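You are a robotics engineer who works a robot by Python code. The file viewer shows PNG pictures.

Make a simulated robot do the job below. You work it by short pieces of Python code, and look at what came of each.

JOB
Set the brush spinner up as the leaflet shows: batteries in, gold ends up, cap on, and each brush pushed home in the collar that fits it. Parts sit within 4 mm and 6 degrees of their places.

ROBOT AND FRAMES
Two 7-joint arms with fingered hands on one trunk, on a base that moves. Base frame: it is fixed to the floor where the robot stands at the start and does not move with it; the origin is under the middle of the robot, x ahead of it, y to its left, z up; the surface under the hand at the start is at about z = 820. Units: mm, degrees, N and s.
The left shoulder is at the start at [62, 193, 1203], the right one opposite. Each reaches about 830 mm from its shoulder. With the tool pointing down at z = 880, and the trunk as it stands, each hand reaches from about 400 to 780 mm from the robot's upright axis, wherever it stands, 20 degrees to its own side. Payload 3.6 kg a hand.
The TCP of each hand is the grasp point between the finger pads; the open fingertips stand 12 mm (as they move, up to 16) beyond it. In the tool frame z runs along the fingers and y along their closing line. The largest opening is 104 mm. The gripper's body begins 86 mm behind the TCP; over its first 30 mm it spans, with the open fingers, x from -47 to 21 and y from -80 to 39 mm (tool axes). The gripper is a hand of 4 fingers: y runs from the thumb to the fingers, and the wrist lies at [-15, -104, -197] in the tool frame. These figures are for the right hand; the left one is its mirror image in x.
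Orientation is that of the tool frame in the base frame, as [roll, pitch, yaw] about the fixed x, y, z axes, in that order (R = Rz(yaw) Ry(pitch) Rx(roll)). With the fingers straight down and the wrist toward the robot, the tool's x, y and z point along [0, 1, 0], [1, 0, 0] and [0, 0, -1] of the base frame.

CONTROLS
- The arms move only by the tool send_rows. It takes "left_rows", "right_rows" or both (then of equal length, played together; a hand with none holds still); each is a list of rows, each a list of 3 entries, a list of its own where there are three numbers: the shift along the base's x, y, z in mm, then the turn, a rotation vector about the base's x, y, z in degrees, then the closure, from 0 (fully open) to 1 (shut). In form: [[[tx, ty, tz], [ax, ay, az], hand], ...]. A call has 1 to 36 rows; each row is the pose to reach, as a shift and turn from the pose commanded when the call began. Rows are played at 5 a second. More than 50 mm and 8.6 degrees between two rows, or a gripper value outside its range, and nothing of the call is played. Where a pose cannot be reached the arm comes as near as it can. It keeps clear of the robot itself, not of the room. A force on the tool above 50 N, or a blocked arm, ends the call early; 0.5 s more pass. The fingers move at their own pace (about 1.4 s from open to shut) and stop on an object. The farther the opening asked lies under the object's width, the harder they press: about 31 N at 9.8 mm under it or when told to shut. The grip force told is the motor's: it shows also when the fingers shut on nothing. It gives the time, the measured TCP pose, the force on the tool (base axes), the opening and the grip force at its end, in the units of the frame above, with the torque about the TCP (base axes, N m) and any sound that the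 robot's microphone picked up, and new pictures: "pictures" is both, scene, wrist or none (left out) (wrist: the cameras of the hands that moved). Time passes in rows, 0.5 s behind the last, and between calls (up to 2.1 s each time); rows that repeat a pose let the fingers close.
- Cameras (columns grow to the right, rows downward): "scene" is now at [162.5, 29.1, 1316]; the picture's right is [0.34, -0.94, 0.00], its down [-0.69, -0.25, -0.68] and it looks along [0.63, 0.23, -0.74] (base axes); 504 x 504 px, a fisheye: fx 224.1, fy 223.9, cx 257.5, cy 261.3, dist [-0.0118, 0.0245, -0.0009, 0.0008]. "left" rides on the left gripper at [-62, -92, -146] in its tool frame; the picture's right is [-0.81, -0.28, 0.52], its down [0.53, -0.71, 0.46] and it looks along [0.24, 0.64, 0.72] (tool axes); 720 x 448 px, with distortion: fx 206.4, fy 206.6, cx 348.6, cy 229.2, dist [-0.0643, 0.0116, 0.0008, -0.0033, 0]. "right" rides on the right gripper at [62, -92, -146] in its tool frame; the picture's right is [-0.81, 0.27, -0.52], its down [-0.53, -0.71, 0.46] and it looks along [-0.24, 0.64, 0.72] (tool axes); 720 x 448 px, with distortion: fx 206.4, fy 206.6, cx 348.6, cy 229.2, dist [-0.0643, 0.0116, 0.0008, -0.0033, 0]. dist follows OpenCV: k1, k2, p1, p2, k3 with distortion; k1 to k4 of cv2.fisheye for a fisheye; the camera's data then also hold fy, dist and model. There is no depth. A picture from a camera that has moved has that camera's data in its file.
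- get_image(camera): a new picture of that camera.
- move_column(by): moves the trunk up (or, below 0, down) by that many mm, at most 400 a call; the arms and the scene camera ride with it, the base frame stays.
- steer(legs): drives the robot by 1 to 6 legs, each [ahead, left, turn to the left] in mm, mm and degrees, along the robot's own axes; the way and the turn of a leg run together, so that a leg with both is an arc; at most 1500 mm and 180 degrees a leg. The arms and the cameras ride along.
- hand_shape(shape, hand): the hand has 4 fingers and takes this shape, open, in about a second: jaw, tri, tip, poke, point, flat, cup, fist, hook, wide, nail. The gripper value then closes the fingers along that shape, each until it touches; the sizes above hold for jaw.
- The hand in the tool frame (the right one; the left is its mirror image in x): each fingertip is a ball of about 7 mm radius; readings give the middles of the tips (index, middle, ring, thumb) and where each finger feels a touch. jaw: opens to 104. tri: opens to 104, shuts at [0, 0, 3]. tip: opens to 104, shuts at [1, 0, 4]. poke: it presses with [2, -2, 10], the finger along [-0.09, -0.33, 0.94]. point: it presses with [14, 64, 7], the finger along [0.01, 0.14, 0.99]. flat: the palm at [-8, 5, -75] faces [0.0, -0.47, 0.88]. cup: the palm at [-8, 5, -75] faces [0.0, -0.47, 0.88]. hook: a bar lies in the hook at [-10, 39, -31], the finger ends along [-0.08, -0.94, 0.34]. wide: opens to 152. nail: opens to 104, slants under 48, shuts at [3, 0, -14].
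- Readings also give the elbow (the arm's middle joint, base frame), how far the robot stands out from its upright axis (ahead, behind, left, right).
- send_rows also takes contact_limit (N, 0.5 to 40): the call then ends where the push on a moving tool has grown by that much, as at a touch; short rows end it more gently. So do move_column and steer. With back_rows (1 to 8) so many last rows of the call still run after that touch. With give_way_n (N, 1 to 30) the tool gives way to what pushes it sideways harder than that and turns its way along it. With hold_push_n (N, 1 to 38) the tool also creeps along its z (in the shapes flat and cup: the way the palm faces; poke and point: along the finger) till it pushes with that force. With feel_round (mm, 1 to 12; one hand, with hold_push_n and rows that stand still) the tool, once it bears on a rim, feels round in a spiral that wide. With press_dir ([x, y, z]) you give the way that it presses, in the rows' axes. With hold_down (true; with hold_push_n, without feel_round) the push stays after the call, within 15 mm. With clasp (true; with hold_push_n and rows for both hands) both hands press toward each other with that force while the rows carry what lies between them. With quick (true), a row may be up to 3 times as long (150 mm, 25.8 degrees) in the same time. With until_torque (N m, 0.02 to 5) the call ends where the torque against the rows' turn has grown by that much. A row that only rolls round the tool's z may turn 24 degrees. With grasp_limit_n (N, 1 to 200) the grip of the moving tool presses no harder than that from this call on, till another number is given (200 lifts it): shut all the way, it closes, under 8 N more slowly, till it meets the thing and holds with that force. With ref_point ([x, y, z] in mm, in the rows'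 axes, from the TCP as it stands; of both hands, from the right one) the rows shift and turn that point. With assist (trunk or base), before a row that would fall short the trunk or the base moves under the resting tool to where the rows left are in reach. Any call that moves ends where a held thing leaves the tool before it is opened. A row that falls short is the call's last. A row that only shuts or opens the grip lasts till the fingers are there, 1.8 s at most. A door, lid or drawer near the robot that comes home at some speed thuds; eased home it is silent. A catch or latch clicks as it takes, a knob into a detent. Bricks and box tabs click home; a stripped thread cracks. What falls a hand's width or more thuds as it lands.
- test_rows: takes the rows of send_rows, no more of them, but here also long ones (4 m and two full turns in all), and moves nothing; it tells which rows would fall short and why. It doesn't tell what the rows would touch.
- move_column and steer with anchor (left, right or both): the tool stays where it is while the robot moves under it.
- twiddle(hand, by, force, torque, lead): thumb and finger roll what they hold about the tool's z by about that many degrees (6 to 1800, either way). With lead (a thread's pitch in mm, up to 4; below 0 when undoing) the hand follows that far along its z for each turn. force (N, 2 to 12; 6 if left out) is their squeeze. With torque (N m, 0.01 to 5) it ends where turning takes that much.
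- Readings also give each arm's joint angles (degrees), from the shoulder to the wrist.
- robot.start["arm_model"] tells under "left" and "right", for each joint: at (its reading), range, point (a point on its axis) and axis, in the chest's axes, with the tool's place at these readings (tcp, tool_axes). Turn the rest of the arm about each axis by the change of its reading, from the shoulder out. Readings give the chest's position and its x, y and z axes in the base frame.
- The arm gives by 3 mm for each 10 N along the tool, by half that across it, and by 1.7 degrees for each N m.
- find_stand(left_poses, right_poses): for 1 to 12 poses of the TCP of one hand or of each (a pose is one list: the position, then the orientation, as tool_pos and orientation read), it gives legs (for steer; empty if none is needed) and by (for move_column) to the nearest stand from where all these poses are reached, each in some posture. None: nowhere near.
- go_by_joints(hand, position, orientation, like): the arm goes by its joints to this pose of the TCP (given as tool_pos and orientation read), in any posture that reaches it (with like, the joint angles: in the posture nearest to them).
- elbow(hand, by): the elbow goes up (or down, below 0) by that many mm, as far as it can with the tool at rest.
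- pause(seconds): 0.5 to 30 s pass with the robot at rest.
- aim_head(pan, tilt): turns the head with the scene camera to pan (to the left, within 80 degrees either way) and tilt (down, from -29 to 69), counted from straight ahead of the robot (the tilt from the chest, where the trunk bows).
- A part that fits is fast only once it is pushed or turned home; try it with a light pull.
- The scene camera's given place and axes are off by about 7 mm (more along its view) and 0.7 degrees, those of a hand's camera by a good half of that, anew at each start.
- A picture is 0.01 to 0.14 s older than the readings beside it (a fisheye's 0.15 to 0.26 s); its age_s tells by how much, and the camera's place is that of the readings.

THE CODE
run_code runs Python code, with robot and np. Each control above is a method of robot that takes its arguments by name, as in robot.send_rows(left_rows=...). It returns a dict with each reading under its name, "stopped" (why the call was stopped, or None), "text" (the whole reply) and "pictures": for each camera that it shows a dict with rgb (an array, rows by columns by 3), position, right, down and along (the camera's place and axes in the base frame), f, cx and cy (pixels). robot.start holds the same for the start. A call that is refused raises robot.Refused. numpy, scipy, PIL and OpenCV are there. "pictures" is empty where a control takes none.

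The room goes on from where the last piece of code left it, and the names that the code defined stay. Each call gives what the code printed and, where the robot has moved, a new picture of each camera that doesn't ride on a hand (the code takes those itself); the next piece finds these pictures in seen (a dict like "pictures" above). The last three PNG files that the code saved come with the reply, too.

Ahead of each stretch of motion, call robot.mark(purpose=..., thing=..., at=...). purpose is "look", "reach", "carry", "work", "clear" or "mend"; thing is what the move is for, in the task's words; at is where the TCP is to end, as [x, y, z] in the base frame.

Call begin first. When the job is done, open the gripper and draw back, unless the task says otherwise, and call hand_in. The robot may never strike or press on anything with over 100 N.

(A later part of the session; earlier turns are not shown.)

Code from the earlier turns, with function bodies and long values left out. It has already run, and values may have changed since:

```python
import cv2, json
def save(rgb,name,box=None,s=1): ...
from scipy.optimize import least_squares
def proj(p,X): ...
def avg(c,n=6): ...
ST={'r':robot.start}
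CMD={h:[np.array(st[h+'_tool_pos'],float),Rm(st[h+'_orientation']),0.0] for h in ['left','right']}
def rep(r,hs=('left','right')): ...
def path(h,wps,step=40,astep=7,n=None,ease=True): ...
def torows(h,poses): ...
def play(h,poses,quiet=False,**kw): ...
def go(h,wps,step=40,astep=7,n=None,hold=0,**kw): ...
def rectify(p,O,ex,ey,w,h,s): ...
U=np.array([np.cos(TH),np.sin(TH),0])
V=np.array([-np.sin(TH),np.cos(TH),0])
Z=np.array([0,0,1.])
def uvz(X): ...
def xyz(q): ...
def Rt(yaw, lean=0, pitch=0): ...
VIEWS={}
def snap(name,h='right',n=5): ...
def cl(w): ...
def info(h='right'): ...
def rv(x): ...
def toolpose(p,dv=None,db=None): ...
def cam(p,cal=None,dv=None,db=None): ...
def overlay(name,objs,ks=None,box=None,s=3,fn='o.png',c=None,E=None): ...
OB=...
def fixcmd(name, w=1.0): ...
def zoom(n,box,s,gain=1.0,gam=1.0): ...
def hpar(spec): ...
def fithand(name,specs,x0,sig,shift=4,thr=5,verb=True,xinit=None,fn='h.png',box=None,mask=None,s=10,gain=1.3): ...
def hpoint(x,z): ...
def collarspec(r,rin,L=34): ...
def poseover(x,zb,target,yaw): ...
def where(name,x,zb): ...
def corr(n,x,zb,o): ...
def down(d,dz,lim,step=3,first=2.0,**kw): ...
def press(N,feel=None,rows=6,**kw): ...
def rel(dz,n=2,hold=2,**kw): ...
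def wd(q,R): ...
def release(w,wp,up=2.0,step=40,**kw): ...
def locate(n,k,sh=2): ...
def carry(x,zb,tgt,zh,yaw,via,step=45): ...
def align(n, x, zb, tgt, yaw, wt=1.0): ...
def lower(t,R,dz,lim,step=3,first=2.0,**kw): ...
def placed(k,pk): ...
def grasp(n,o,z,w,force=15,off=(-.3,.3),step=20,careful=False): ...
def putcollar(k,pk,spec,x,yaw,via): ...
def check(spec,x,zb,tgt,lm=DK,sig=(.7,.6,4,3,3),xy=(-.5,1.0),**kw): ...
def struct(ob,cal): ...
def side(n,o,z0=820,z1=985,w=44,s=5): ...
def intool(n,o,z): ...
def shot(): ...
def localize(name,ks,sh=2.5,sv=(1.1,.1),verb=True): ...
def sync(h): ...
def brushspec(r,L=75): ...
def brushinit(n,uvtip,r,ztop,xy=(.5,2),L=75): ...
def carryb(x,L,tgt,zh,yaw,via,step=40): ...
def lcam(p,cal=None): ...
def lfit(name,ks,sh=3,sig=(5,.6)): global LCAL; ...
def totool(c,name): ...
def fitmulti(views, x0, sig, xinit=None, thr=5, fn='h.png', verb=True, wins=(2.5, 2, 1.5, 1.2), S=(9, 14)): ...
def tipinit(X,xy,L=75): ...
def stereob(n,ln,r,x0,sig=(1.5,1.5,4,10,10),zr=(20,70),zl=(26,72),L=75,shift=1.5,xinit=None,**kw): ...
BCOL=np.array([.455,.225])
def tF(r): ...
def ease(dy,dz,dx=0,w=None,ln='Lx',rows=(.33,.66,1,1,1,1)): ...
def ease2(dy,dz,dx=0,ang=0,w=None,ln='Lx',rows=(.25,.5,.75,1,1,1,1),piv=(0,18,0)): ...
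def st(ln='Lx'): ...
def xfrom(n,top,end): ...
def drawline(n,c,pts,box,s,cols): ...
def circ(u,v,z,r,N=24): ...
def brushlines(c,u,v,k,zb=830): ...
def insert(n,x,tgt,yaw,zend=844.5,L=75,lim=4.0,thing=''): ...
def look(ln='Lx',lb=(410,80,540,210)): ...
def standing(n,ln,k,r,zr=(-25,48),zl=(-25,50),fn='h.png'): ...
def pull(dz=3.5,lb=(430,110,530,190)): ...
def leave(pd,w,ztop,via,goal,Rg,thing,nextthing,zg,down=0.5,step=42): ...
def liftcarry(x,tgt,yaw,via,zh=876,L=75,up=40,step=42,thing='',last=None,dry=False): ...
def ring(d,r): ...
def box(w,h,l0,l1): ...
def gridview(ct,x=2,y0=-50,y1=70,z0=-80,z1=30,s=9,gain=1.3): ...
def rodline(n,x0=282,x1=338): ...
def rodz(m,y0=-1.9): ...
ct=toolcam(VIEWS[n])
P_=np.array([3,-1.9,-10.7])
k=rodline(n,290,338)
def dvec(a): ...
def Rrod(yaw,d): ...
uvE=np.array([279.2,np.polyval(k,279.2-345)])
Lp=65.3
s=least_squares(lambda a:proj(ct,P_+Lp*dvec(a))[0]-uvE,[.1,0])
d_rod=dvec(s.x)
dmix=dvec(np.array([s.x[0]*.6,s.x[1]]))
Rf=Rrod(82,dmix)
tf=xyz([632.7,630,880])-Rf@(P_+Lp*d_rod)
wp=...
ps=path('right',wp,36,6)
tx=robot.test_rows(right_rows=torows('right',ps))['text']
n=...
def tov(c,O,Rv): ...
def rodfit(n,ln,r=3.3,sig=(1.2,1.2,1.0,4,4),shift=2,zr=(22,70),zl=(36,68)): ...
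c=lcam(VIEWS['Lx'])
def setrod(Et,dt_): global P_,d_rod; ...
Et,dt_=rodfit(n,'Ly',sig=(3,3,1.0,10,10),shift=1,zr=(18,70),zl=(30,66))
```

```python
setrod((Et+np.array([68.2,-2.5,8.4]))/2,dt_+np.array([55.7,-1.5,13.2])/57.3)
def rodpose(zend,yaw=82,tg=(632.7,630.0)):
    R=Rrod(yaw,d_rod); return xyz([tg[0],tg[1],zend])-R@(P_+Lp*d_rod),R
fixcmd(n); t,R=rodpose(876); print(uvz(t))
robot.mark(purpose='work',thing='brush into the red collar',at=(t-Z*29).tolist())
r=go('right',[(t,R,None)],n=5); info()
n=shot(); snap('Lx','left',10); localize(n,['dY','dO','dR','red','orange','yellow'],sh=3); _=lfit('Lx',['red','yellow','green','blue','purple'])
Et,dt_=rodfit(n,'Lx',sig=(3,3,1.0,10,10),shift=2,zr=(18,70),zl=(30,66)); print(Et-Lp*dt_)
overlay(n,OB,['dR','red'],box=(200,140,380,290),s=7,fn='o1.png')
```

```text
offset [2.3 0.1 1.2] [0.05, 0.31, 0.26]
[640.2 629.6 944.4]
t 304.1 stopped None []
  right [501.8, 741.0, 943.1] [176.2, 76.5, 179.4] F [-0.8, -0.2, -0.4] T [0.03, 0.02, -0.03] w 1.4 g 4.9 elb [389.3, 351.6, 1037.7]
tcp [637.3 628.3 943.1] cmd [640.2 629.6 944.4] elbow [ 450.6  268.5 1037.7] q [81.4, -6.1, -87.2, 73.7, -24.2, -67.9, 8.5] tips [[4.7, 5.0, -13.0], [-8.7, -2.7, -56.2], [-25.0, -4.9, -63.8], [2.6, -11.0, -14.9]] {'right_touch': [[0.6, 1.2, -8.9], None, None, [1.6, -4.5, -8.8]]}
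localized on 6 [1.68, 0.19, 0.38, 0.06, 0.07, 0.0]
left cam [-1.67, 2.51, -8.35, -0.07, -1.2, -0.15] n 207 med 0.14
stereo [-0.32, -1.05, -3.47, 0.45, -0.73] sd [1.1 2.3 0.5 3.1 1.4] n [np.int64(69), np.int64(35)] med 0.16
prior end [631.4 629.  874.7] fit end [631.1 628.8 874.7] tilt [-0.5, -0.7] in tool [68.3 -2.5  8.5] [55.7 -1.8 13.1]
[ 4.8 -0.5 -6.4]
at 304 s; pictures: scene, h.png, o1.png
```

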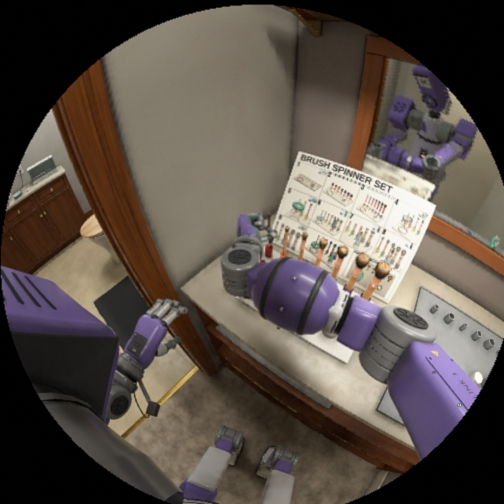

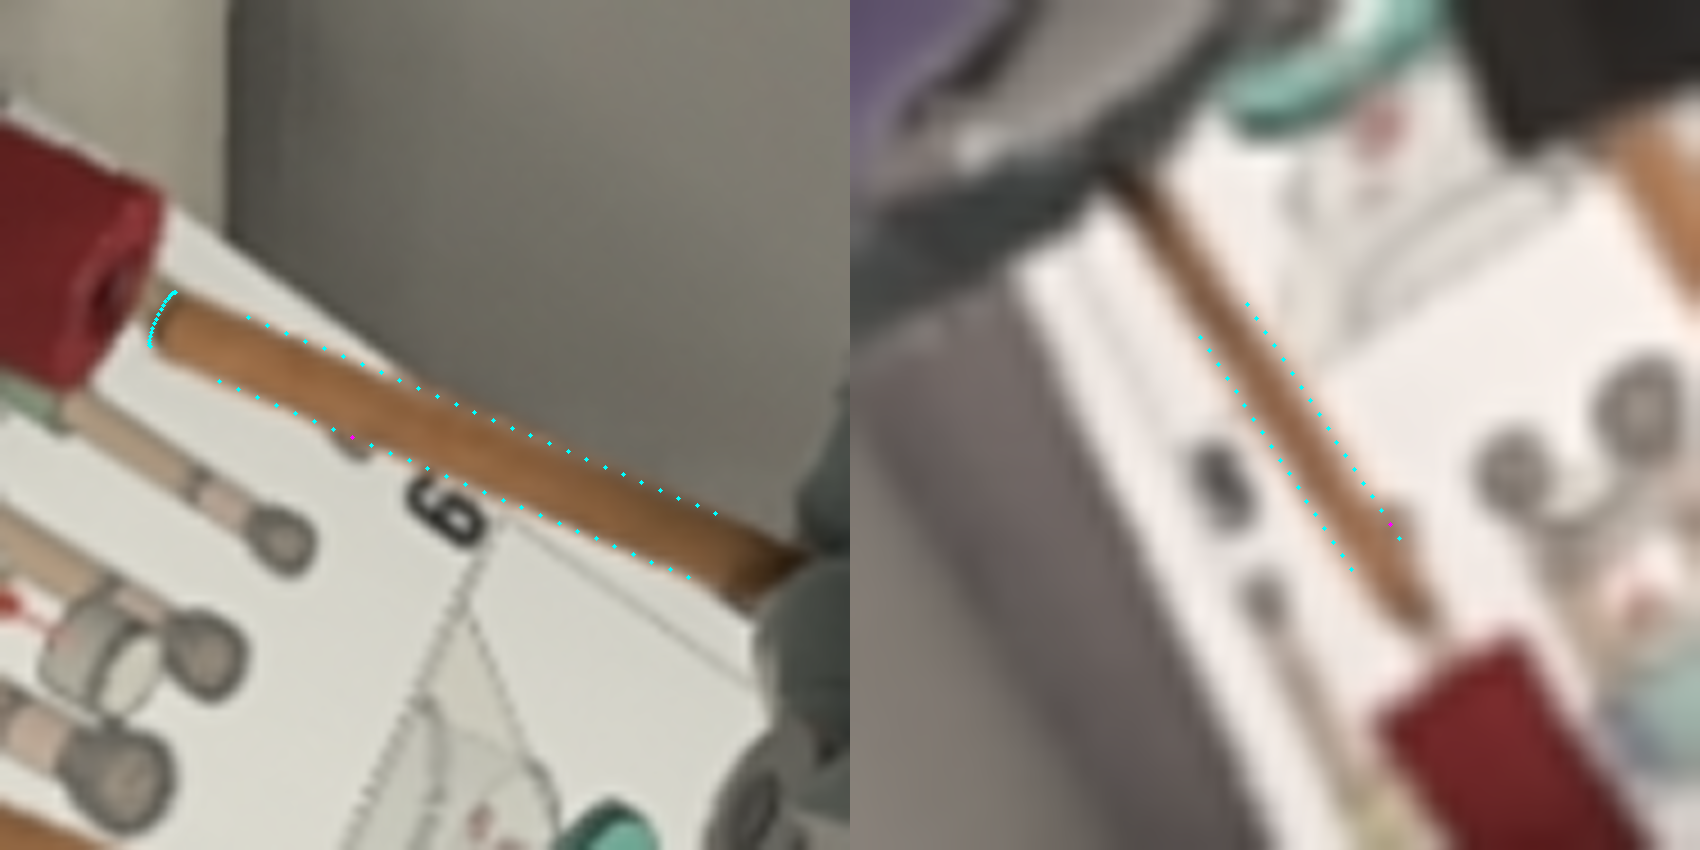

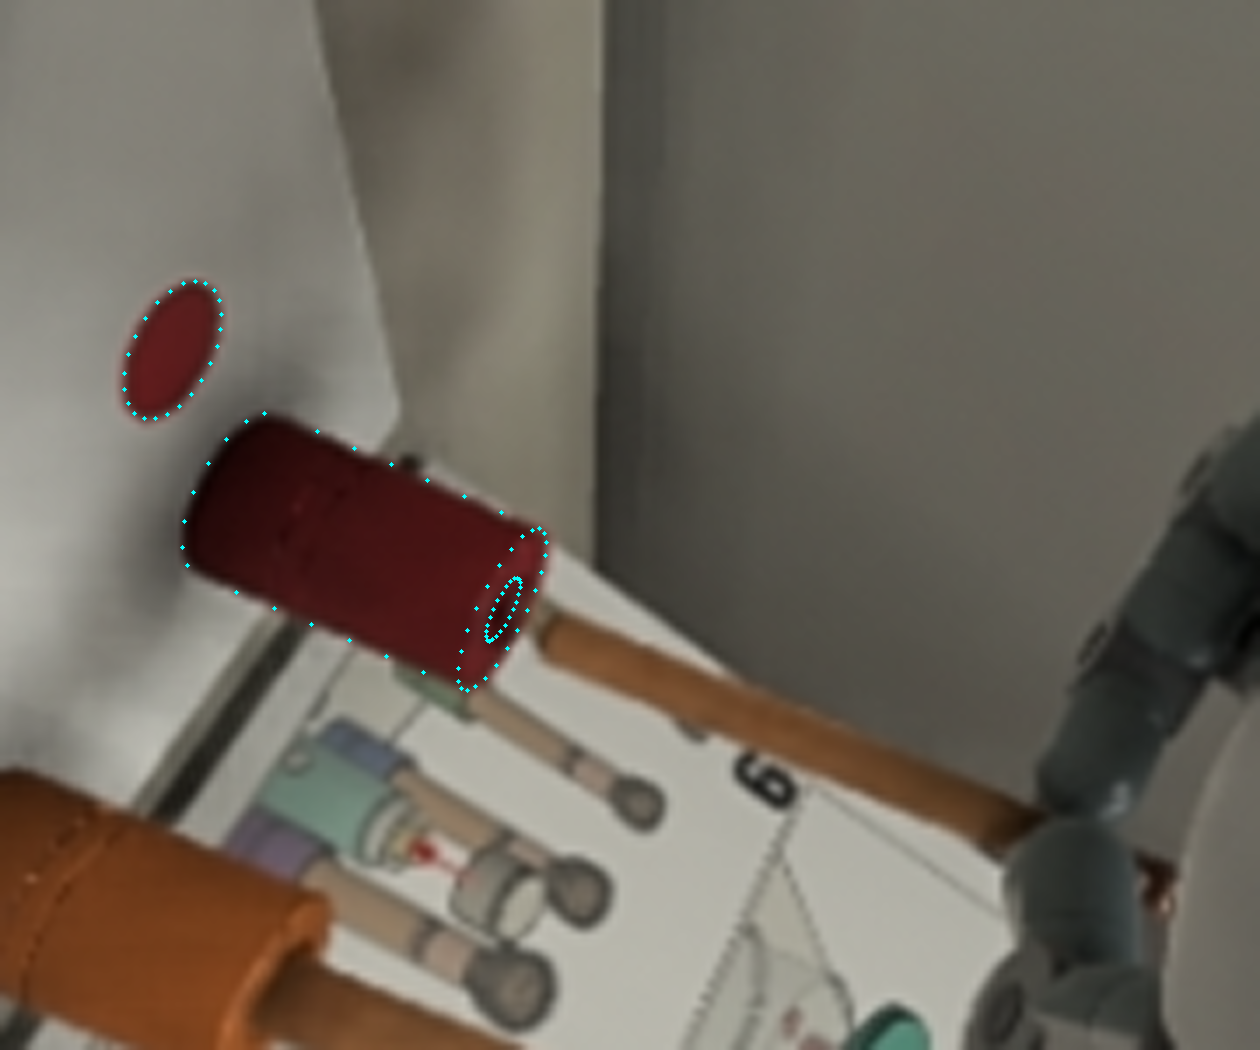

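```python
def profile(c,u,v,z0,z1,w=50,s=6):
    P=xyz([u,v,0]); d=P-np.array(c['position']); d[2]=0; d/=np.linalg.norm(d); e=np.array([-d[1],d[0],0])  # e: to the left
    return rectify(c,P+e*w/2+Z*z1,-e,-Z,w,z1-z0,s),uvz(e)[:2]
def centres(im,z1,zs,ch,half,s=6,w=50):
    out=[]
    for z in zs:
        row=im[int((z1-z-1)*s):int((z1-z+1)*s)].mean(0); f=row@np.array(ch)/ (row.sum(1)+30); xs=w/2-(np.arange(len(f))+.5)/s
        m=np.abs(xs)<half; g=np.clip(f[m]-np.percentile(f[m],15),0,None); g=np.clip(g-g.max()*.25,0,g.max()*.5); out.append((g*xs[m]).sum()/g.sum())
    return np.array(out)
snap('Lx','left',24); _=lfit('Lx',['red','yellow','green','blue','purple'])
res=[];ims=[]
for c in (cam(VIEWS[n]),lcam(VIEWS['Lx'])):
    im,e=profile(c,632.7,630,828,935); ims.append(im)
    zc=np.arange(842,866,3); cc=centres(im,935,zc,[1,-1,0],17); zr=np.arange(878,916,3); cr=centres(im,935,zr,[1,0,-1],9)
    k1=np.polyfit(zr-874,cr,1); print('collar',np.round(cc,2).tolist(),'\nrod',np.round(cr,2).tolist(),'fit',np.round(k1,3).tolist(),e)
    res.append((e,k1[1]-cc[-4:].mean(),k1[0]))
M=np.array([r_[0] for r_ in res]); print('end off',np.linalg.solve(M,[r_[1] for r_ in res]),'lean',np.degrees(np.linalg.solve(M,[r_[2] for r_ in res])))
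im=np.hstack(ims).astype(np.uint8).copy()
for x_ in(150,450): cv2.line(im,(x_,0),(x_,im.shape[0]),(0,255,0),1)
save(cv2.resize(im,None,fx=1.7,fy=1.7),'o1.png')
```

```text
left cam [-1.63, 2.51, -9.09, -0.03, -1.28, -0.15] n 208 med 0.13
collar [-0.04, -0.23, -0.04, 0.14, -0.05, -0.11, -0.03, -0.15] 
rod [-0.64, -0.63, -0.61, -0.51, -0.51, -0.65, -0.61, -0.11, -0.14, -0.02, -0.0, -0.01, 0.03] fit [0.022, -0.834] [-0.4  0.9]
collar [0.1, 0.15, 0.21, 0.25, 0.38, 0.51, 0.38, 0.39] 
rod [-1.06, -1.01, -1.3, -1.39, -0.99, -0.69, -0.6, -0.7, -0.69, -0.6, -0.51, -0.59, -0.47] fit [0.022, -1.29] [-0.2  1. ]
end off [-4.  -2.6] lean [-0.6  1.1]
at 304 s; pictures: o1.png
```

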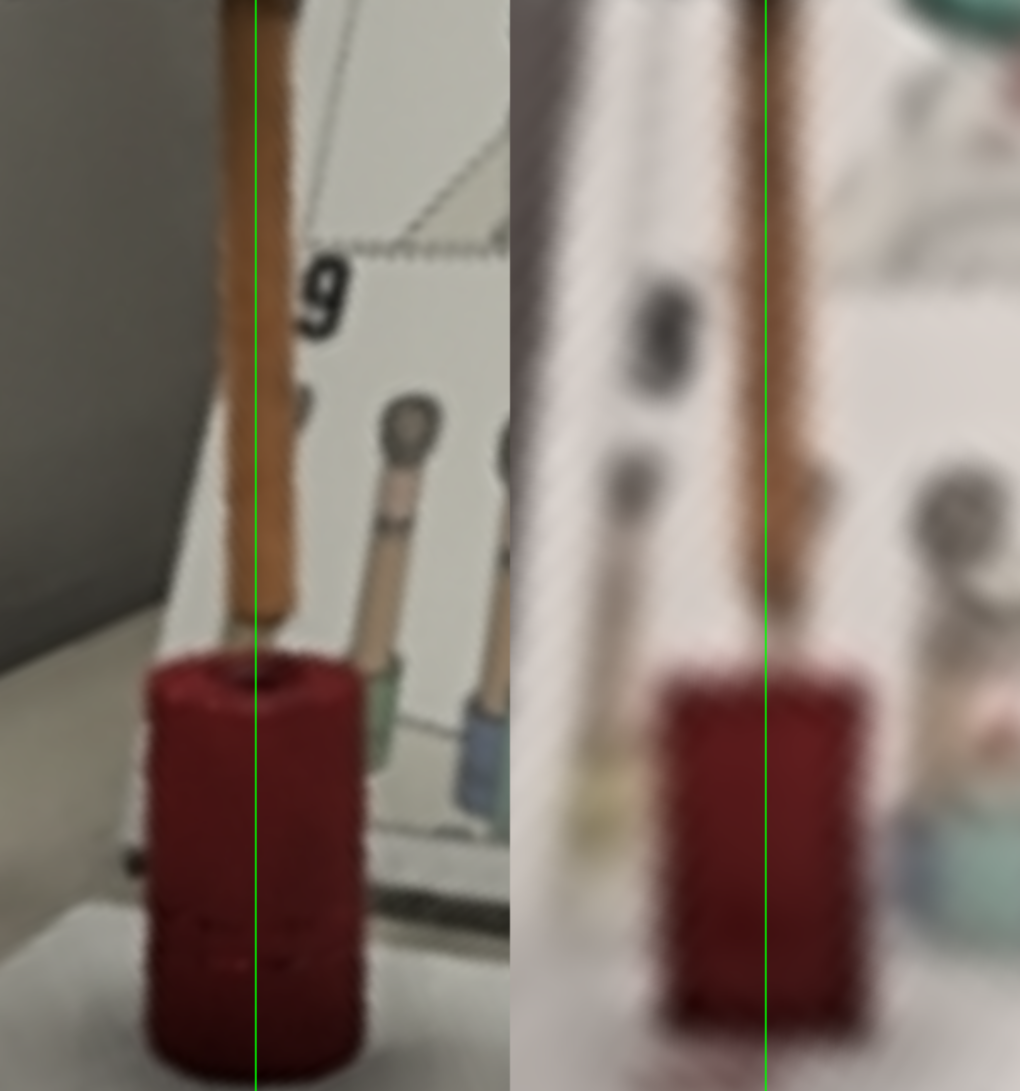

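```python
sc=avg('scene',30); VIEWS['Sx']=sc
_=lfit('Lp',['red','yellow','green','blue','purple']); cb=lcam(VIEWS['Lp']); imb,_e=profile(cb,632.7,630,828,935)
_=lfit('Lx',['red','yellow','green','blue','purple']); ca_=lcam(VIEWS['Lx']); ima,eL=profile(ca_,632.7,630,828,935)
lin=lambda a:(a/255.)**2.2
ratio=lin(ima)[...,2]/np.maximum(lin(imb)[...,2],1e-3)
xs=25-(np.arange(300)+.5)/6
out=[]
for z in np.arange(877,918,3):
    row=ratio[int((935-z-1.5)*6):int((935-z+1.5)*6)].mean(0); side_=np.r_[row[(xs>6)&(xs<8)].mean(),row[(xs<-7.5)&(xs>-9.5)].mean()]
    bg=np.interp(xs,[-8.5,7],side_[::-1]); a=np.clip(1-row/bg,0,1); m=(xs<5.5)&(xs>-7); out.append((z,(a[m]*xs[m]).sum()/a[m].sum(),a[m].sum()/6))
print(np.round(out,2).tolist())
# collar edges on the green channel (half level between inside and outside)
def edges(im,z,ch=1,z1=935):
    row=lin(im[int((z1-z-1.5)*6):int((z1-z+1.5)*6)]).mean(0)[:,ch]; o=[]
    for sg in(1,-1):
        ins=row[np.abs(xs-sg*6.5)<1].mean(); outs=row[np.abs(xs-sg*15)<.8].mean(); m=(sg*xs>6.5)&(sg*xs<15); o.append(sg*(6.5+np.clip((outs-row[m])/(outs-ins),0,1).sum()/6))
    return o
print([ (z,np.round(edges(ima,z),2).tolist(),round(np.mean(edges(ima,z)),2)) for z in (840,845,850,855,860,864)])
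ims,eS=profile(sc,632.7,630,828,935); print(eL,eS)
im=np.hstack([ima,imb,np.clip(ratio*200,0,255)[...,None].repeat(3,2),np.clip(ims*1.3,0,255)]).astype(np.uint8).copy()
for x_ in(150,450,750,1050): cv2.line(im,(x_,0),(x_,im.shape[0]),(0,255,0),1)
save(cv2.resize(im,None,fx=1.4,fy=1.4),'o1.png')
```

```text
left cam [-1.49, 2.61, -8.68, -0.02, -1.22, -0.15] n 207 med 0.14
left cam [-1.69, 2.7, -9.38, -0.02, -1.32, -0.17] n 207 med 0.13
[[877.0, -0.63, 5.18], [880.0, -0.33, 5.93], [883.0, 0.06, 5.01], [886.0, 0.05, 4.93], [889.0, -0.28, 6.12], [892.0, -0.65, 6.83], [895.0, -0.61, 7.07], [898.0, -0.67, 7.14], [901.0, -0.53, 7.32], [904.0, -0.48, 7.35], [907.0, -0.32, 7.0], [910.0, -0.3, 6.84], [913.0, -0.29, 6.76], [916.0, -0.26, 6.82]]
[(840, [10.970000267028809, -11.210000038146973], np.float32(-0.12)), (845, [11.319999694824219, -10.239999771118164], np.float32(0.54)), (850, [11.020000457763672, -9.539999961853027], np.float32(0.74)), (855, [10.739999771118164, -9.109999656677246], np.float32(0.82)), (860, [10.710000038146973, -9.59000015258789], np.float32(0.56)), (864, [10.6899995803833, -9.960000038146973], np.float32(0.37))]
[-0.2  1. ] [-0.6  0.8]
at 304 s; pictures: o1.png
```

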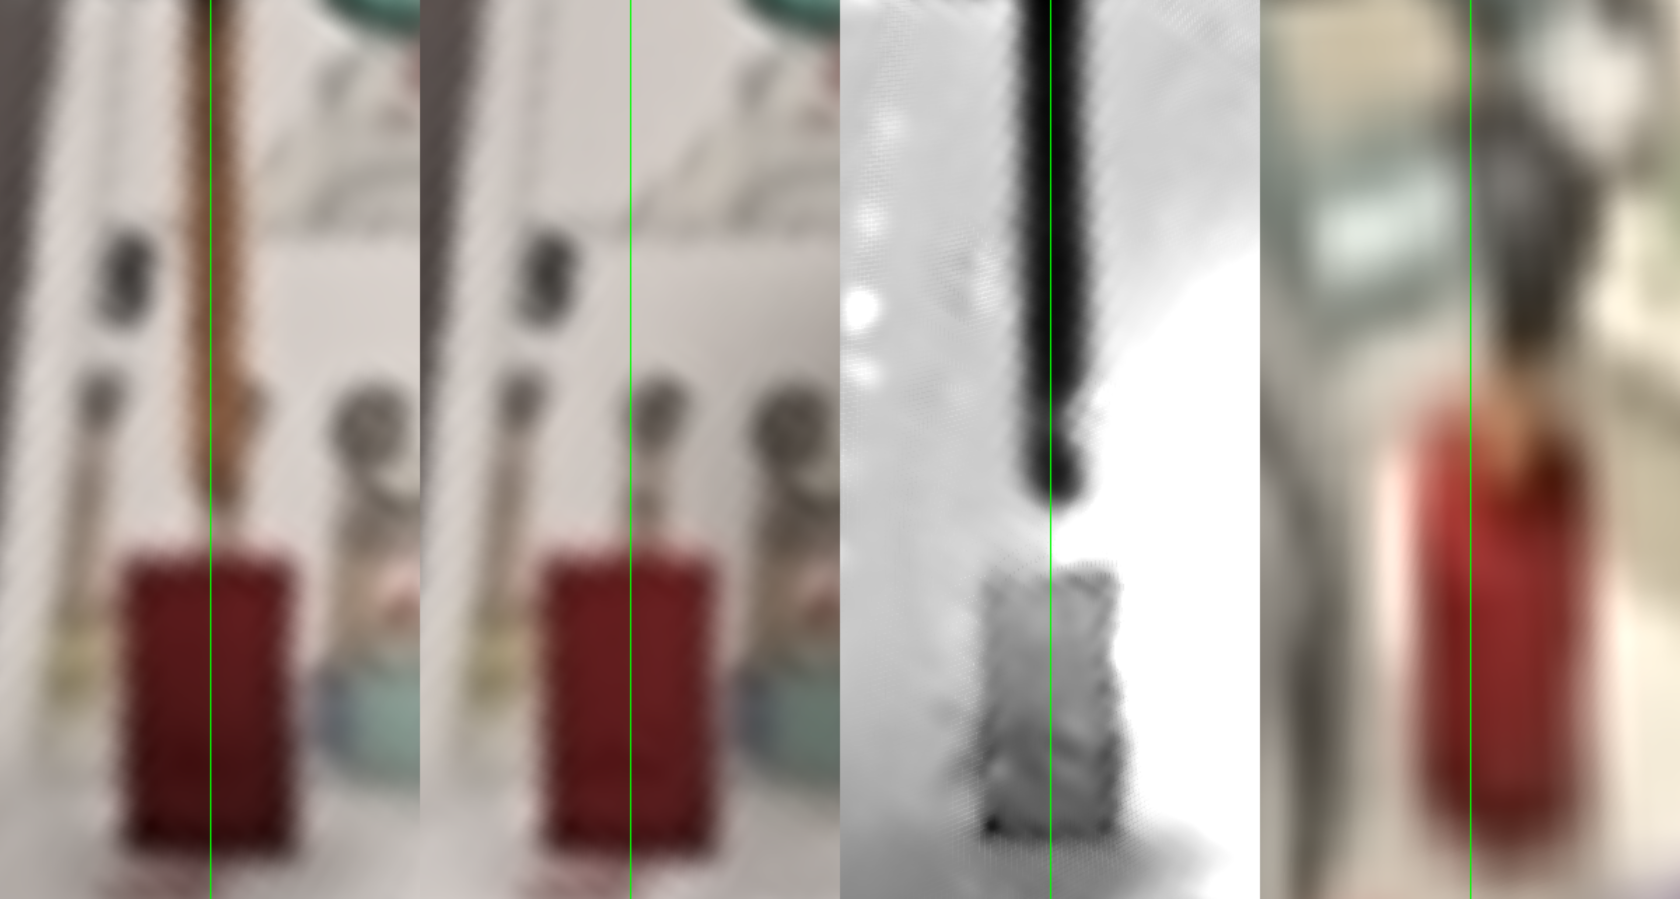

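```python
t,R=toolpose(VIEWS[n]); Et=R.T@(xyz([632.7-1.4,630-1.3,874.7])-t); setrod(Et,np.array([55.7,-2.3,12.5]))
p0,R0,c_=CMD['right']; t1=p0+U*1.4+V*1.3
r=play('right',[(t1-Z*1.5,R0,c_),(t1-Z*3.5,R0,c_)]); info()
n=shot(); localize(n,['dY','dO','dR','red','orange','yellow'],sh=2)
t,R=toolpose(VIEWS[n]); E=t+R@(P_+Lp*d_rod); print('end',np.round(uvz(E),2).tolist(),np.degrees(uvz(R@d_rod)[:2]))
im,e=profile(cam(VIEWS[n]),632.7,630,828,935); cr=centres(im,935,np.arange(875,893,3),[1,0,-1],9); print(cr)
snap('Lx','left',10); _=lfit('Lx',['red','yellow','green','blue','purple']); im2,_e=profile(lcam(VIEWS['Lx']),632.7,630,828,935); print(centres(im2,935,np.arange(893,916,3),[1,0,-1],9))
im=np.hstack([im,im2]).astype(np.uint8).copy()
for x_ in(150,450): cv2.line(im,(x_,0),(x_,im.shape[0]),(0,255,0),1)
save(cv2.resize(im,None,fx=1.5,fy=1.5),'o1.png')
```

```text
t 305.0 stopped None []
  right [503.1, 743.3, 939.1] [175.8, 76.5, 178.9] F [0.3, -0.5, -0.4] T [-0.02, 0.01, -0.03] w 1.4 g 5.1 elb [387.9, 350.6, 1032.5]
tcp [639.  630.3 939.1] cmd [641.6 630.9 940.9] elbow [ 449.1  267.8 1032.5] q [81.2, -6.5, -87.3, 72.4, -24.7, -67.1, 9.1] tips [[4.7, 5.0, -13.0], [-8.7, -2.7, -56.2], [-25.0, -4.9, -63.8], [2.6, -11.0, -14.9]] {'right_touch': [[1.1, 0.6, -8.4], None, None, [1.2, -5.4, -9.0]]}
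localized on 6 [2.22, 0.59, 0.43, 0.05, 0.07, 0.05]
end [633.74, 630.31, 871.04] [-1.1 -1.1]
[-0.2 -0.2 -0.1 -0.1 -0.1 -0.2]
left cam [-1.71, 3.09, -10.25, 0.03, -1.42, -0.2] n 209 med 0.14
[0.4 0.4 0.4 0.5 0.5 0.5 0.5 0.7]
at 305 s; pictures: scene, o1.png
```

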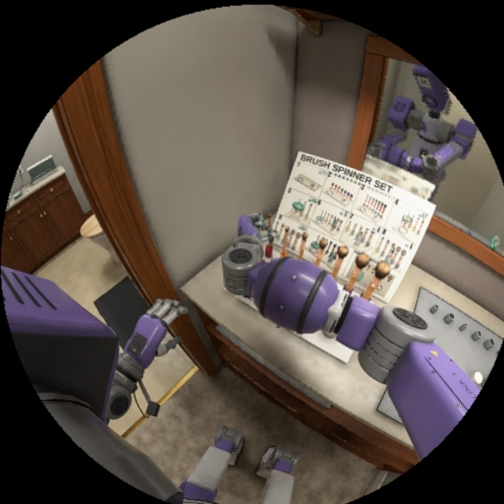

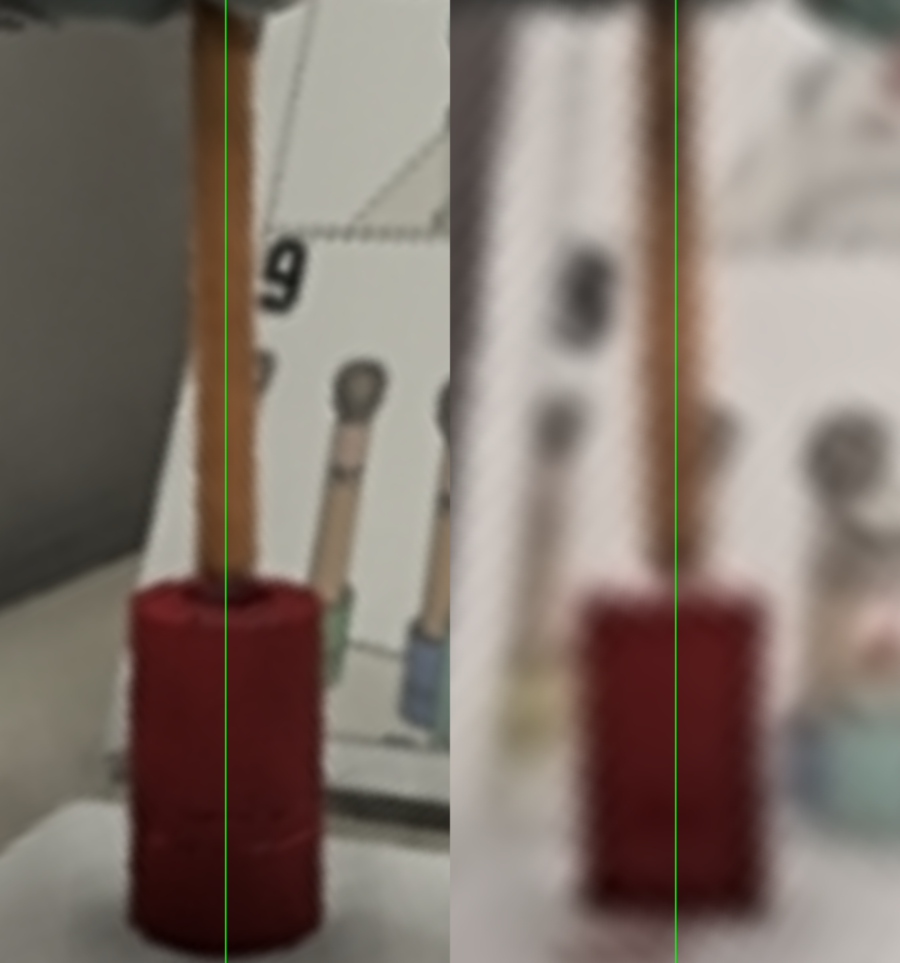

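```python
p0,R0,c_=CMD['right']; t1=p0-U*.4-V*.2; z0m=ST['r']['right_tool_pos'][2]
r=play('right',[(t1-Z*d,R0,c_) for d in (1,2,3,4.2,5.6,7.2,9,11,13)],contact_limit=1.8); info(); print('end z',871-(z0m-r['right_tool_pos'][2]))
n=shot(); snap('Lx','left',6)
save(np.hstack([zoom(n,(200,170,380,290),6,1.2,.9),zoom('Lx',(380,130,470,220),8)]),'o1.png')
```

```text
t 307.1 stopped None []
  right [502.5, 742.6, 923.8] [175.8, 76.5, 178.9] F [0.5, 0.4, 0.7] T [0.02, 0.01, -0.03] w 1.4 g 5.2 elb [384.1, 348.0, 1028.8]
tcp [638.3 629.7 923.8] cmd [641.2 630.7 927.9] elbow [ 444.8  266.  1028.8] q [80.0, -6.9, -88.0, 70.5, -26.3, -66.1, 10.7] tips [[5.4, 4.8, -13.9], [-8.7, -2.7, -56.2], [-25.0, -4.9, -63.8], [2.6, -11.0, -14.9]] {'right_touch': [[2.2, 1.2, -9.2], None, None, [1.8, -5.1, -9.1]]}
end z 855.6999999999999
at 307 s; pictures: scene, o1.png
```

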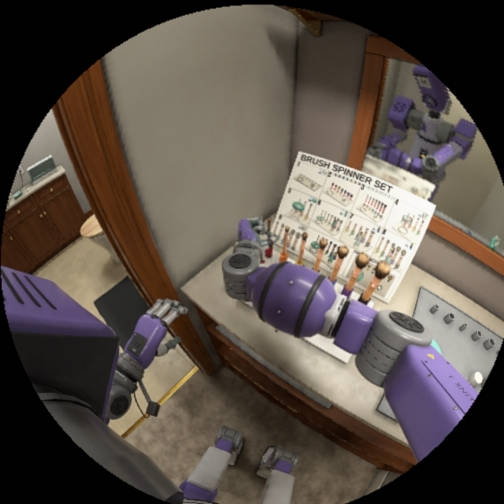

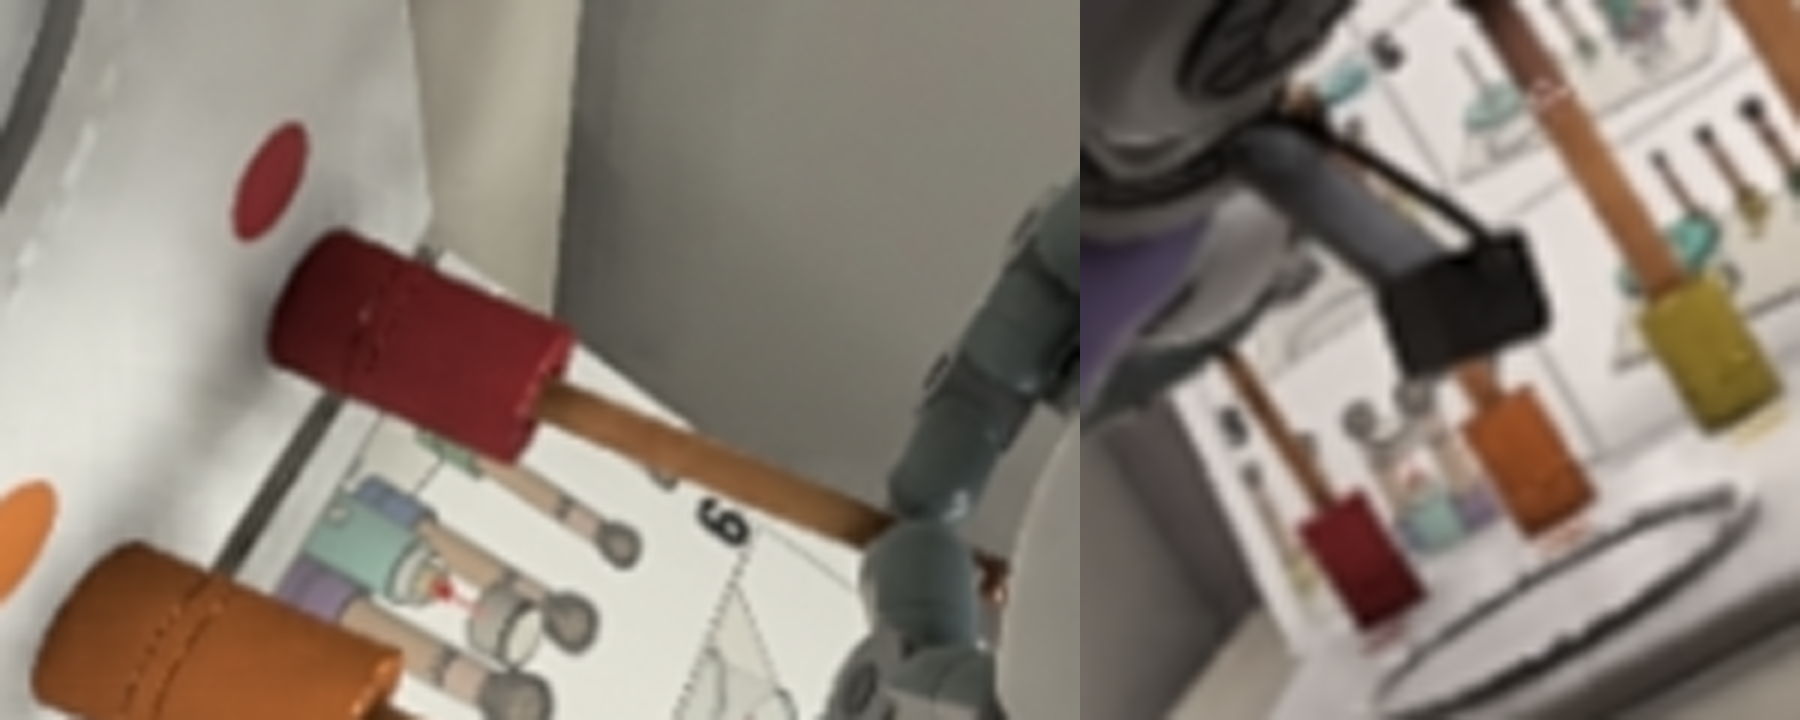

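```python
p0,R0,c_=CMD['right']
r=play('right',[(p0-Z*d,R0,c_) for d in (2,4.5,7,9,11,13,15)],contact_limit=4); info(); print('end z',871-(z0m-r['right_tool_pos'][2]))
n=shot(); snap('Lx','left',6)
if r.get('heard'):
    pd=pull(dz=3,lb=(380,150,460,220)); m=shot()
    save(np.hstack([zoom(n,(200,170,380,290),5,1.2,.9),zoom(m,(200,170,380,290),5,1.2,.9)]),'o2.png')
else: save(np.hstack([zoom(n,(200,170,380,290),6,1.2,.9),zoom('Lx',(380,130,470,220),8)]),'o1.png')
```

```text
t 309.0 stopped None [('heard', 'snap')]
  right [502.8, 742.8, 912.1] [175.8, 76.5, 178.9] F [0.7, -0.4, 1.4] T [-0.02, -0.01, 0.02] w 0.8 g 5.0 elb [378.9, 351.6, 1026.2]
tcp [638.6 629.9 912.1] cmd [641.2 630.7 912.9] elbow [ 440.4  270.5 1026.2] q [78.8, -7.5, -88.5, 68.2, -27.8, -64.9, 12.3] tips [[5.0, 5.7, -13.8], [-8.7, -2.7, -56.2], [-25.0, -4.9, -63.8], [2.6, -11.0, -14.9]] {'right_touch': [[2.4, 0.9, -8.5], None, None, [2.0, -5.4, -8.5]]}
end z 844.0
t 310.0 stopped None []
  right [501.9, 742.3, 914.7] [176.2, 76.5, 179.4] F [-0.8, -1.0, -0.4] T [0.02, 0.0, -0.03] w 0.7 g 5.3 elb [379.1, 348.9, 1025.1]
mean F [-0.35, -0.19, -0.3]
at 310 s; pictures: scene, o1.png, o2.png
```

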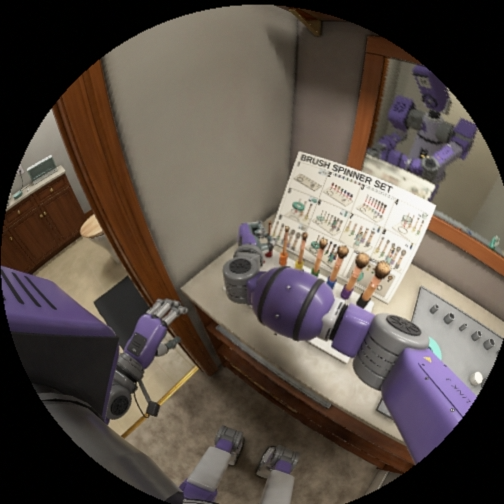

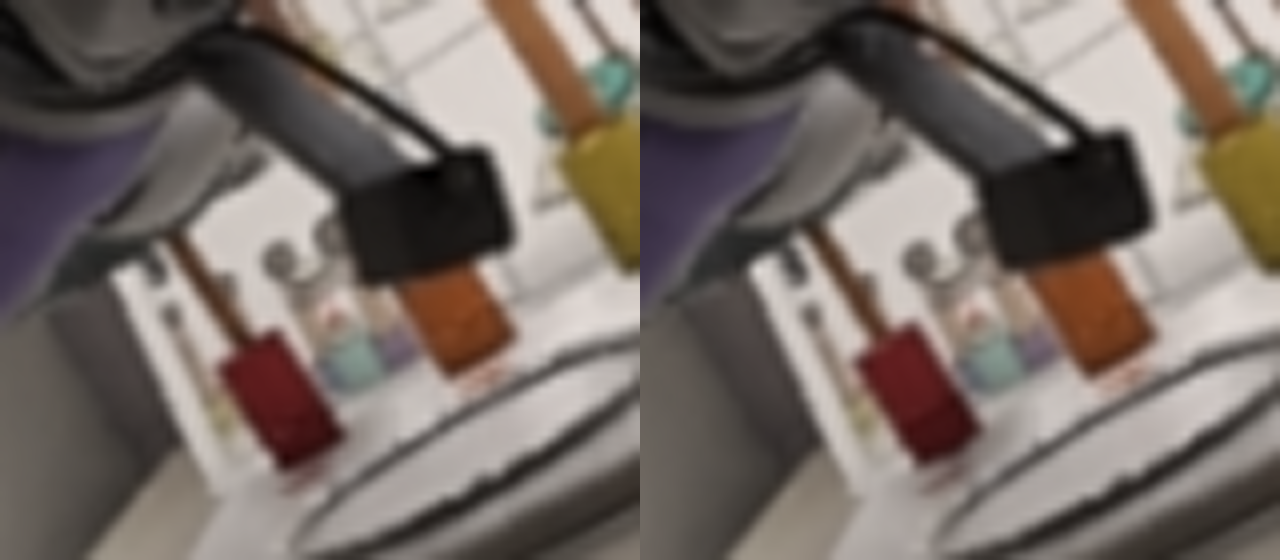

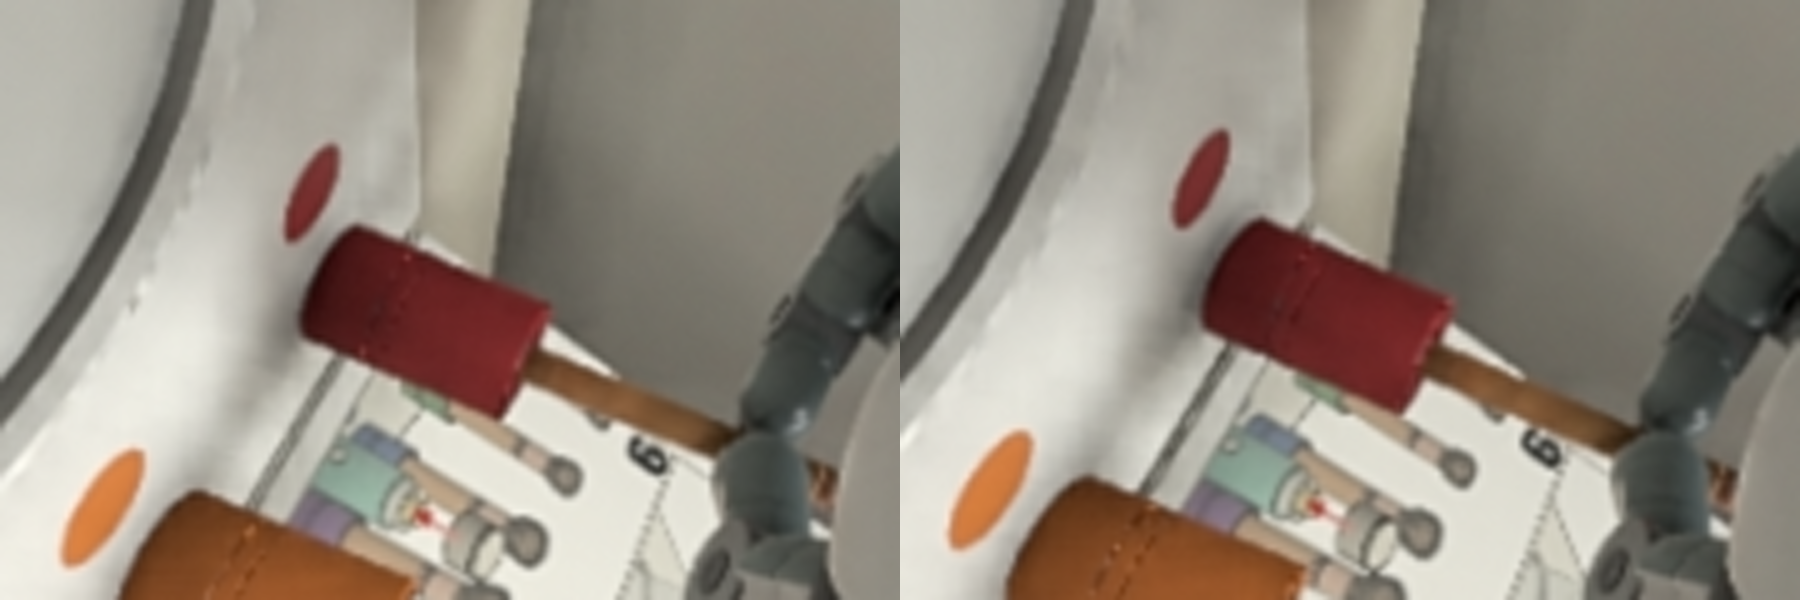

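```python
print(n,m,[k for k in VIEWS if k.startswith('R1')])
for v_ in (n,): localize(v_,['dY','dO','dR','orange','yellow'],sh=2)
# side views of orange and yellow brushes from the close view
ims=[]
for k in('orange','yellow','green'):
    im,e=profile(cam(VIEWS['R102']),OB[k]['u'],OB[k]['v'],828,985,w=50,s=6); im=np.clip(im*1.3,0,255).astype(np.uint8).copy(); cv2.line(im,(150,0),(150,im.shape[0]),(0,255,0),1)
    for z in(868.3,922): cv2.line(im,(0,int((985-z)*6)),(300,int((985-z)*6)),(255,0,255),1)
    ims.append(im); print(k,e)
save(np.hstack(ims),'o1.png')
# top views of the seat
def topview(c,u,v,z,w=130,s=6): return rectify(c,xyz([u+w/2,v+w/2,z]),-V,-U,w,w,s)
ims=[np.clip(topview(cam(VIEWS[k]),523,580,836.5)*g_,0,255) for k,g_ in(('R93',1.0),('R102',1.2))]
print(uvz(cam(VIEWS['R93'])['position']),uvz(cam(VIEWS['R102'])['position']))
save(np.hstack(ims),'o2.png')
```

```text
R106 R107 ['R1', 'R10', 'R11', 'R12', 'R13', 'R14', 'R15', 'R16', 'R17', 'R18', 'R19', 'R100', 'R101', 'R102', 'R103', 'R104', 'R105', 'R106', 'R107']
localized on 5 [1.08, 0.53, 0.33, 0.06, 0.01, 0.04]
orange [-0.1  1. ]
yellow [0.2 1. ]
green [0.5 0.9]
[ 525.6  552.8 1100.7] [484.3 559.5 885.1]
at 310 s; pictures: o1.png, o2.png
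```

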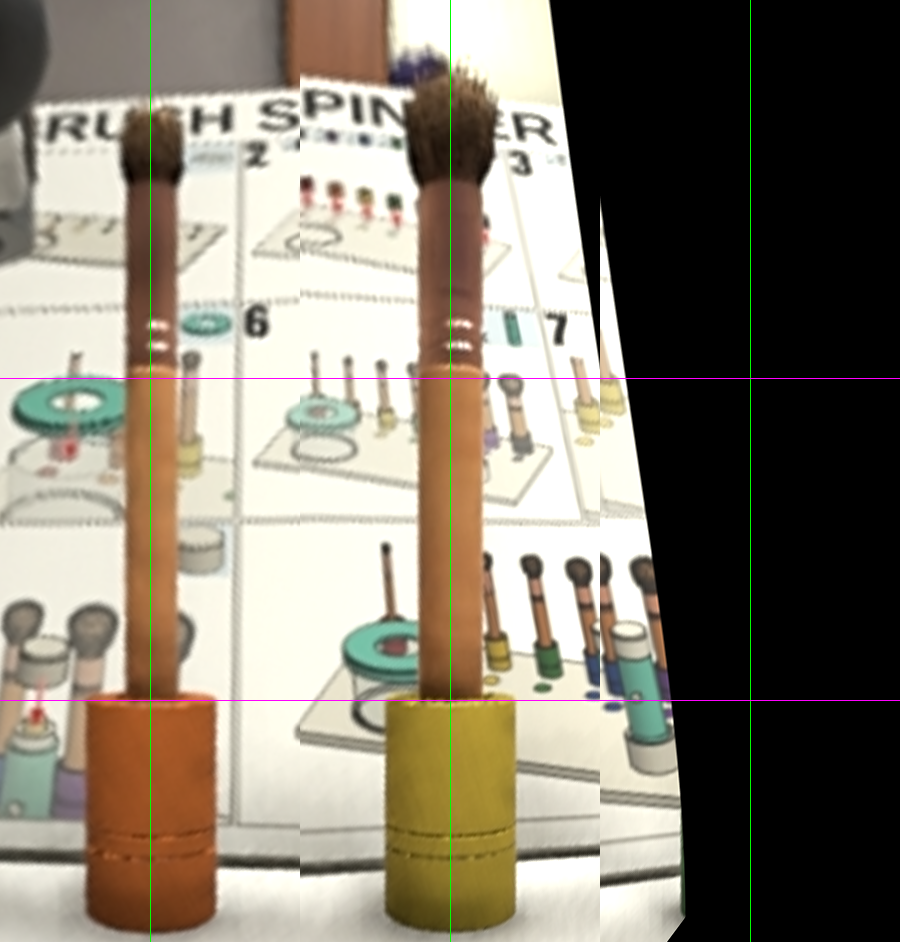

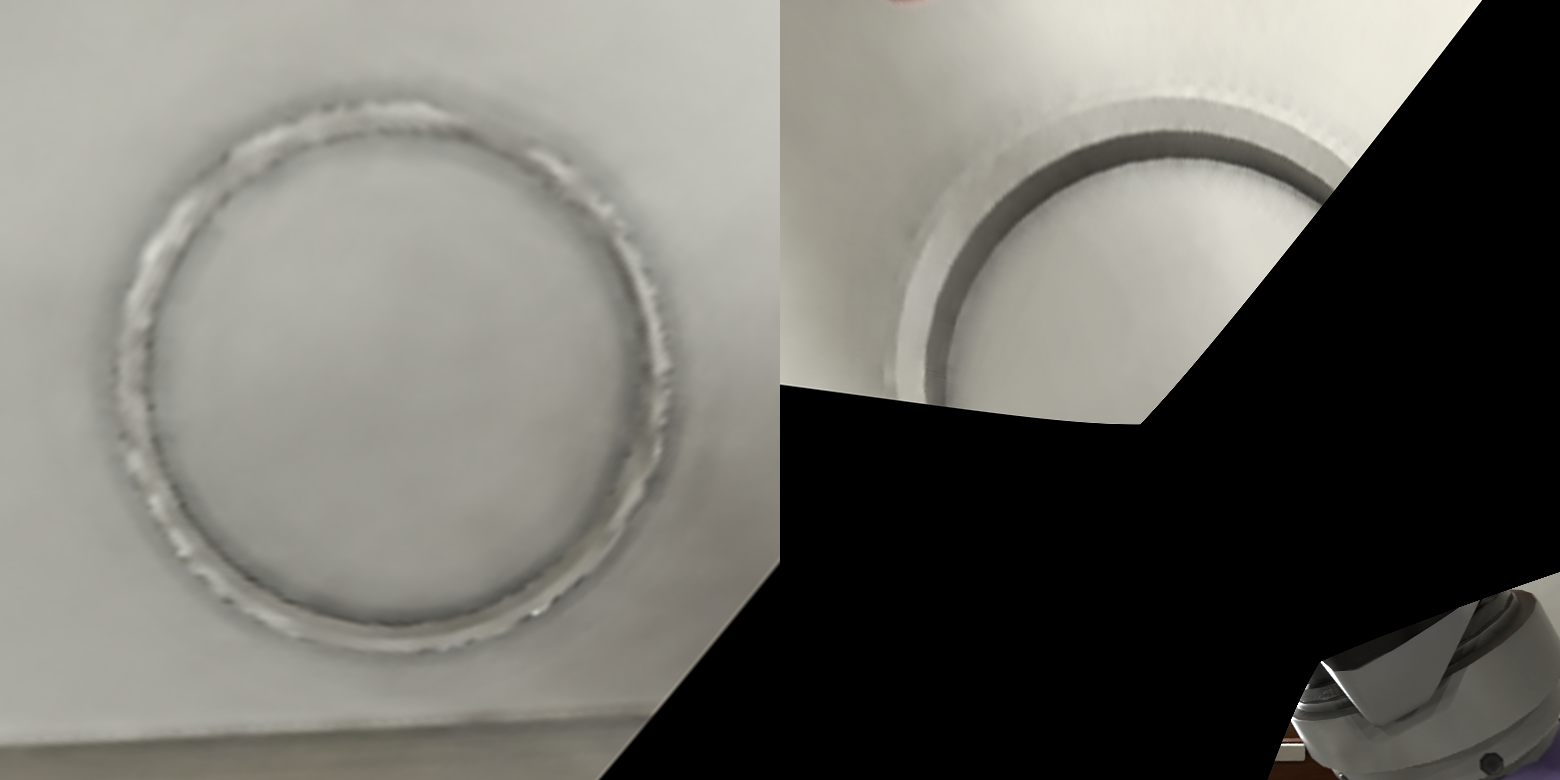

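```python
OB['seat'].update(u=525.0,v=579.6,z0=833.5,z1=836.5,r=46,rin=41)
p0,R0,c_=CMD['right']; o=OB['bowl']
first=[(pd+Z*1.5,R0,c_),(pd+Z*.5,R0,c_),(pd+Z*.5,R0,cl(20))]
back=-R0[:,2]; q1=pd+back*22; q2=pd+back*48+Z*12
wp=[(q1,R0,None),(q2,R0,None),(xyz([586,500,975]),Rt(68,-66),None),(xyz([592,340,1000]),Rt(45,-42),None),(xyz([608,170,995]),Rt(15,-18),None),(xyz([580,-50,992]),Rt(-17,-2),None),(xyz([562,-205,975]),Rt(-36),None),(xyz([o['u'],o['v'],935]),Rt(-40),None)]
old=list(CMD['right']); CMD['right']=list(first[-1]); ps=path('right',wp,44,7.5); CMD['right']=old
tx=robot.test_rows(right_rows=torows('right',first+ps))['text']; print(len(ps),tx)
if tx.startswith('every'):
    robot.mark(purpose='clear',thing='brush in the red collar',at=q2.tolist())
    r=play('right',first+ps[:3])
    robot.mark(purpose='reach',thing='glass bowl',at=xyz([o['u'],o['v'],893]).tolist())
    r=play('right',ps[3:])
    r=robot.hand_shape(shape='tri',hand='right'); rep(r,('right',)); CMD['right'][2]=0.; info()
    n=shot(); localize(n,['neck','body','cap','bat1','bat2'])
    overlay(n,OB,['bowl','neck','body','cap','bat1','bat2'],box=(160,120,480,400),s=4,fn='o1.png')
    snap('Lx','left',8); save(zoom('Lx',(360,20,640,240),5),'o2.png')
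```

```text
28 every row is in reach
right fingertips at the last pose, as now bent (base frame): [[609.0, -131.0, 947.0], [594.0, -139.0, 990.0], [585.0, -152.0, 997.0], [594.0, -125.0, 948.0]]
t 312.6 stopped None []
  right [458.5, 715.5, 949.6] [177.3, 73.3, 176.3] F [0.4, -0.2, -0.2] T [0.01, 0.0, 0.0] w 20.5 g 0.0 elb [381.0, 344.2, 1024.4]
t 318.1 stopped None []
  right [601.9, -133.4, 933.0] [-179.6, 0.3, 61.8] F [0.2, 0.3, -0.6] T [-0.02, -0.03, -0.02] w 20.5 g 0.0 elb [437.6, 151.9, 1003.3]
t 319.0 stopped None []
  right [601.3, -132.9, 932.9] [-179.6, 0.2, 61.7] F [0.0, 0.1, 0.3] T [0.01, 0.01, 0.02] w 94.7 g 0.1 elb [437.6, 151.9, 1003.3]
tcp [ 563.6 -248.1  932.9] cmd [ 566.4 -248.1  935. ] elbow [ 458.9   63.2 1003.3] q [69.2, 19.4, 80.8, 104.4, -21.2, -94.6, -42.7] tips [[8.6, 58.0, 4.3], [-8.7, 52.4, 4.2], [-25.9, -6.7, -55.6], [1.6, -58.1, 2.4]] {}
localized on 5 [0.82, -0.18, 0.59, -0.08, 0.08, 0.12]
at 319 s; pictures: scene, o1.png, o2.png
```

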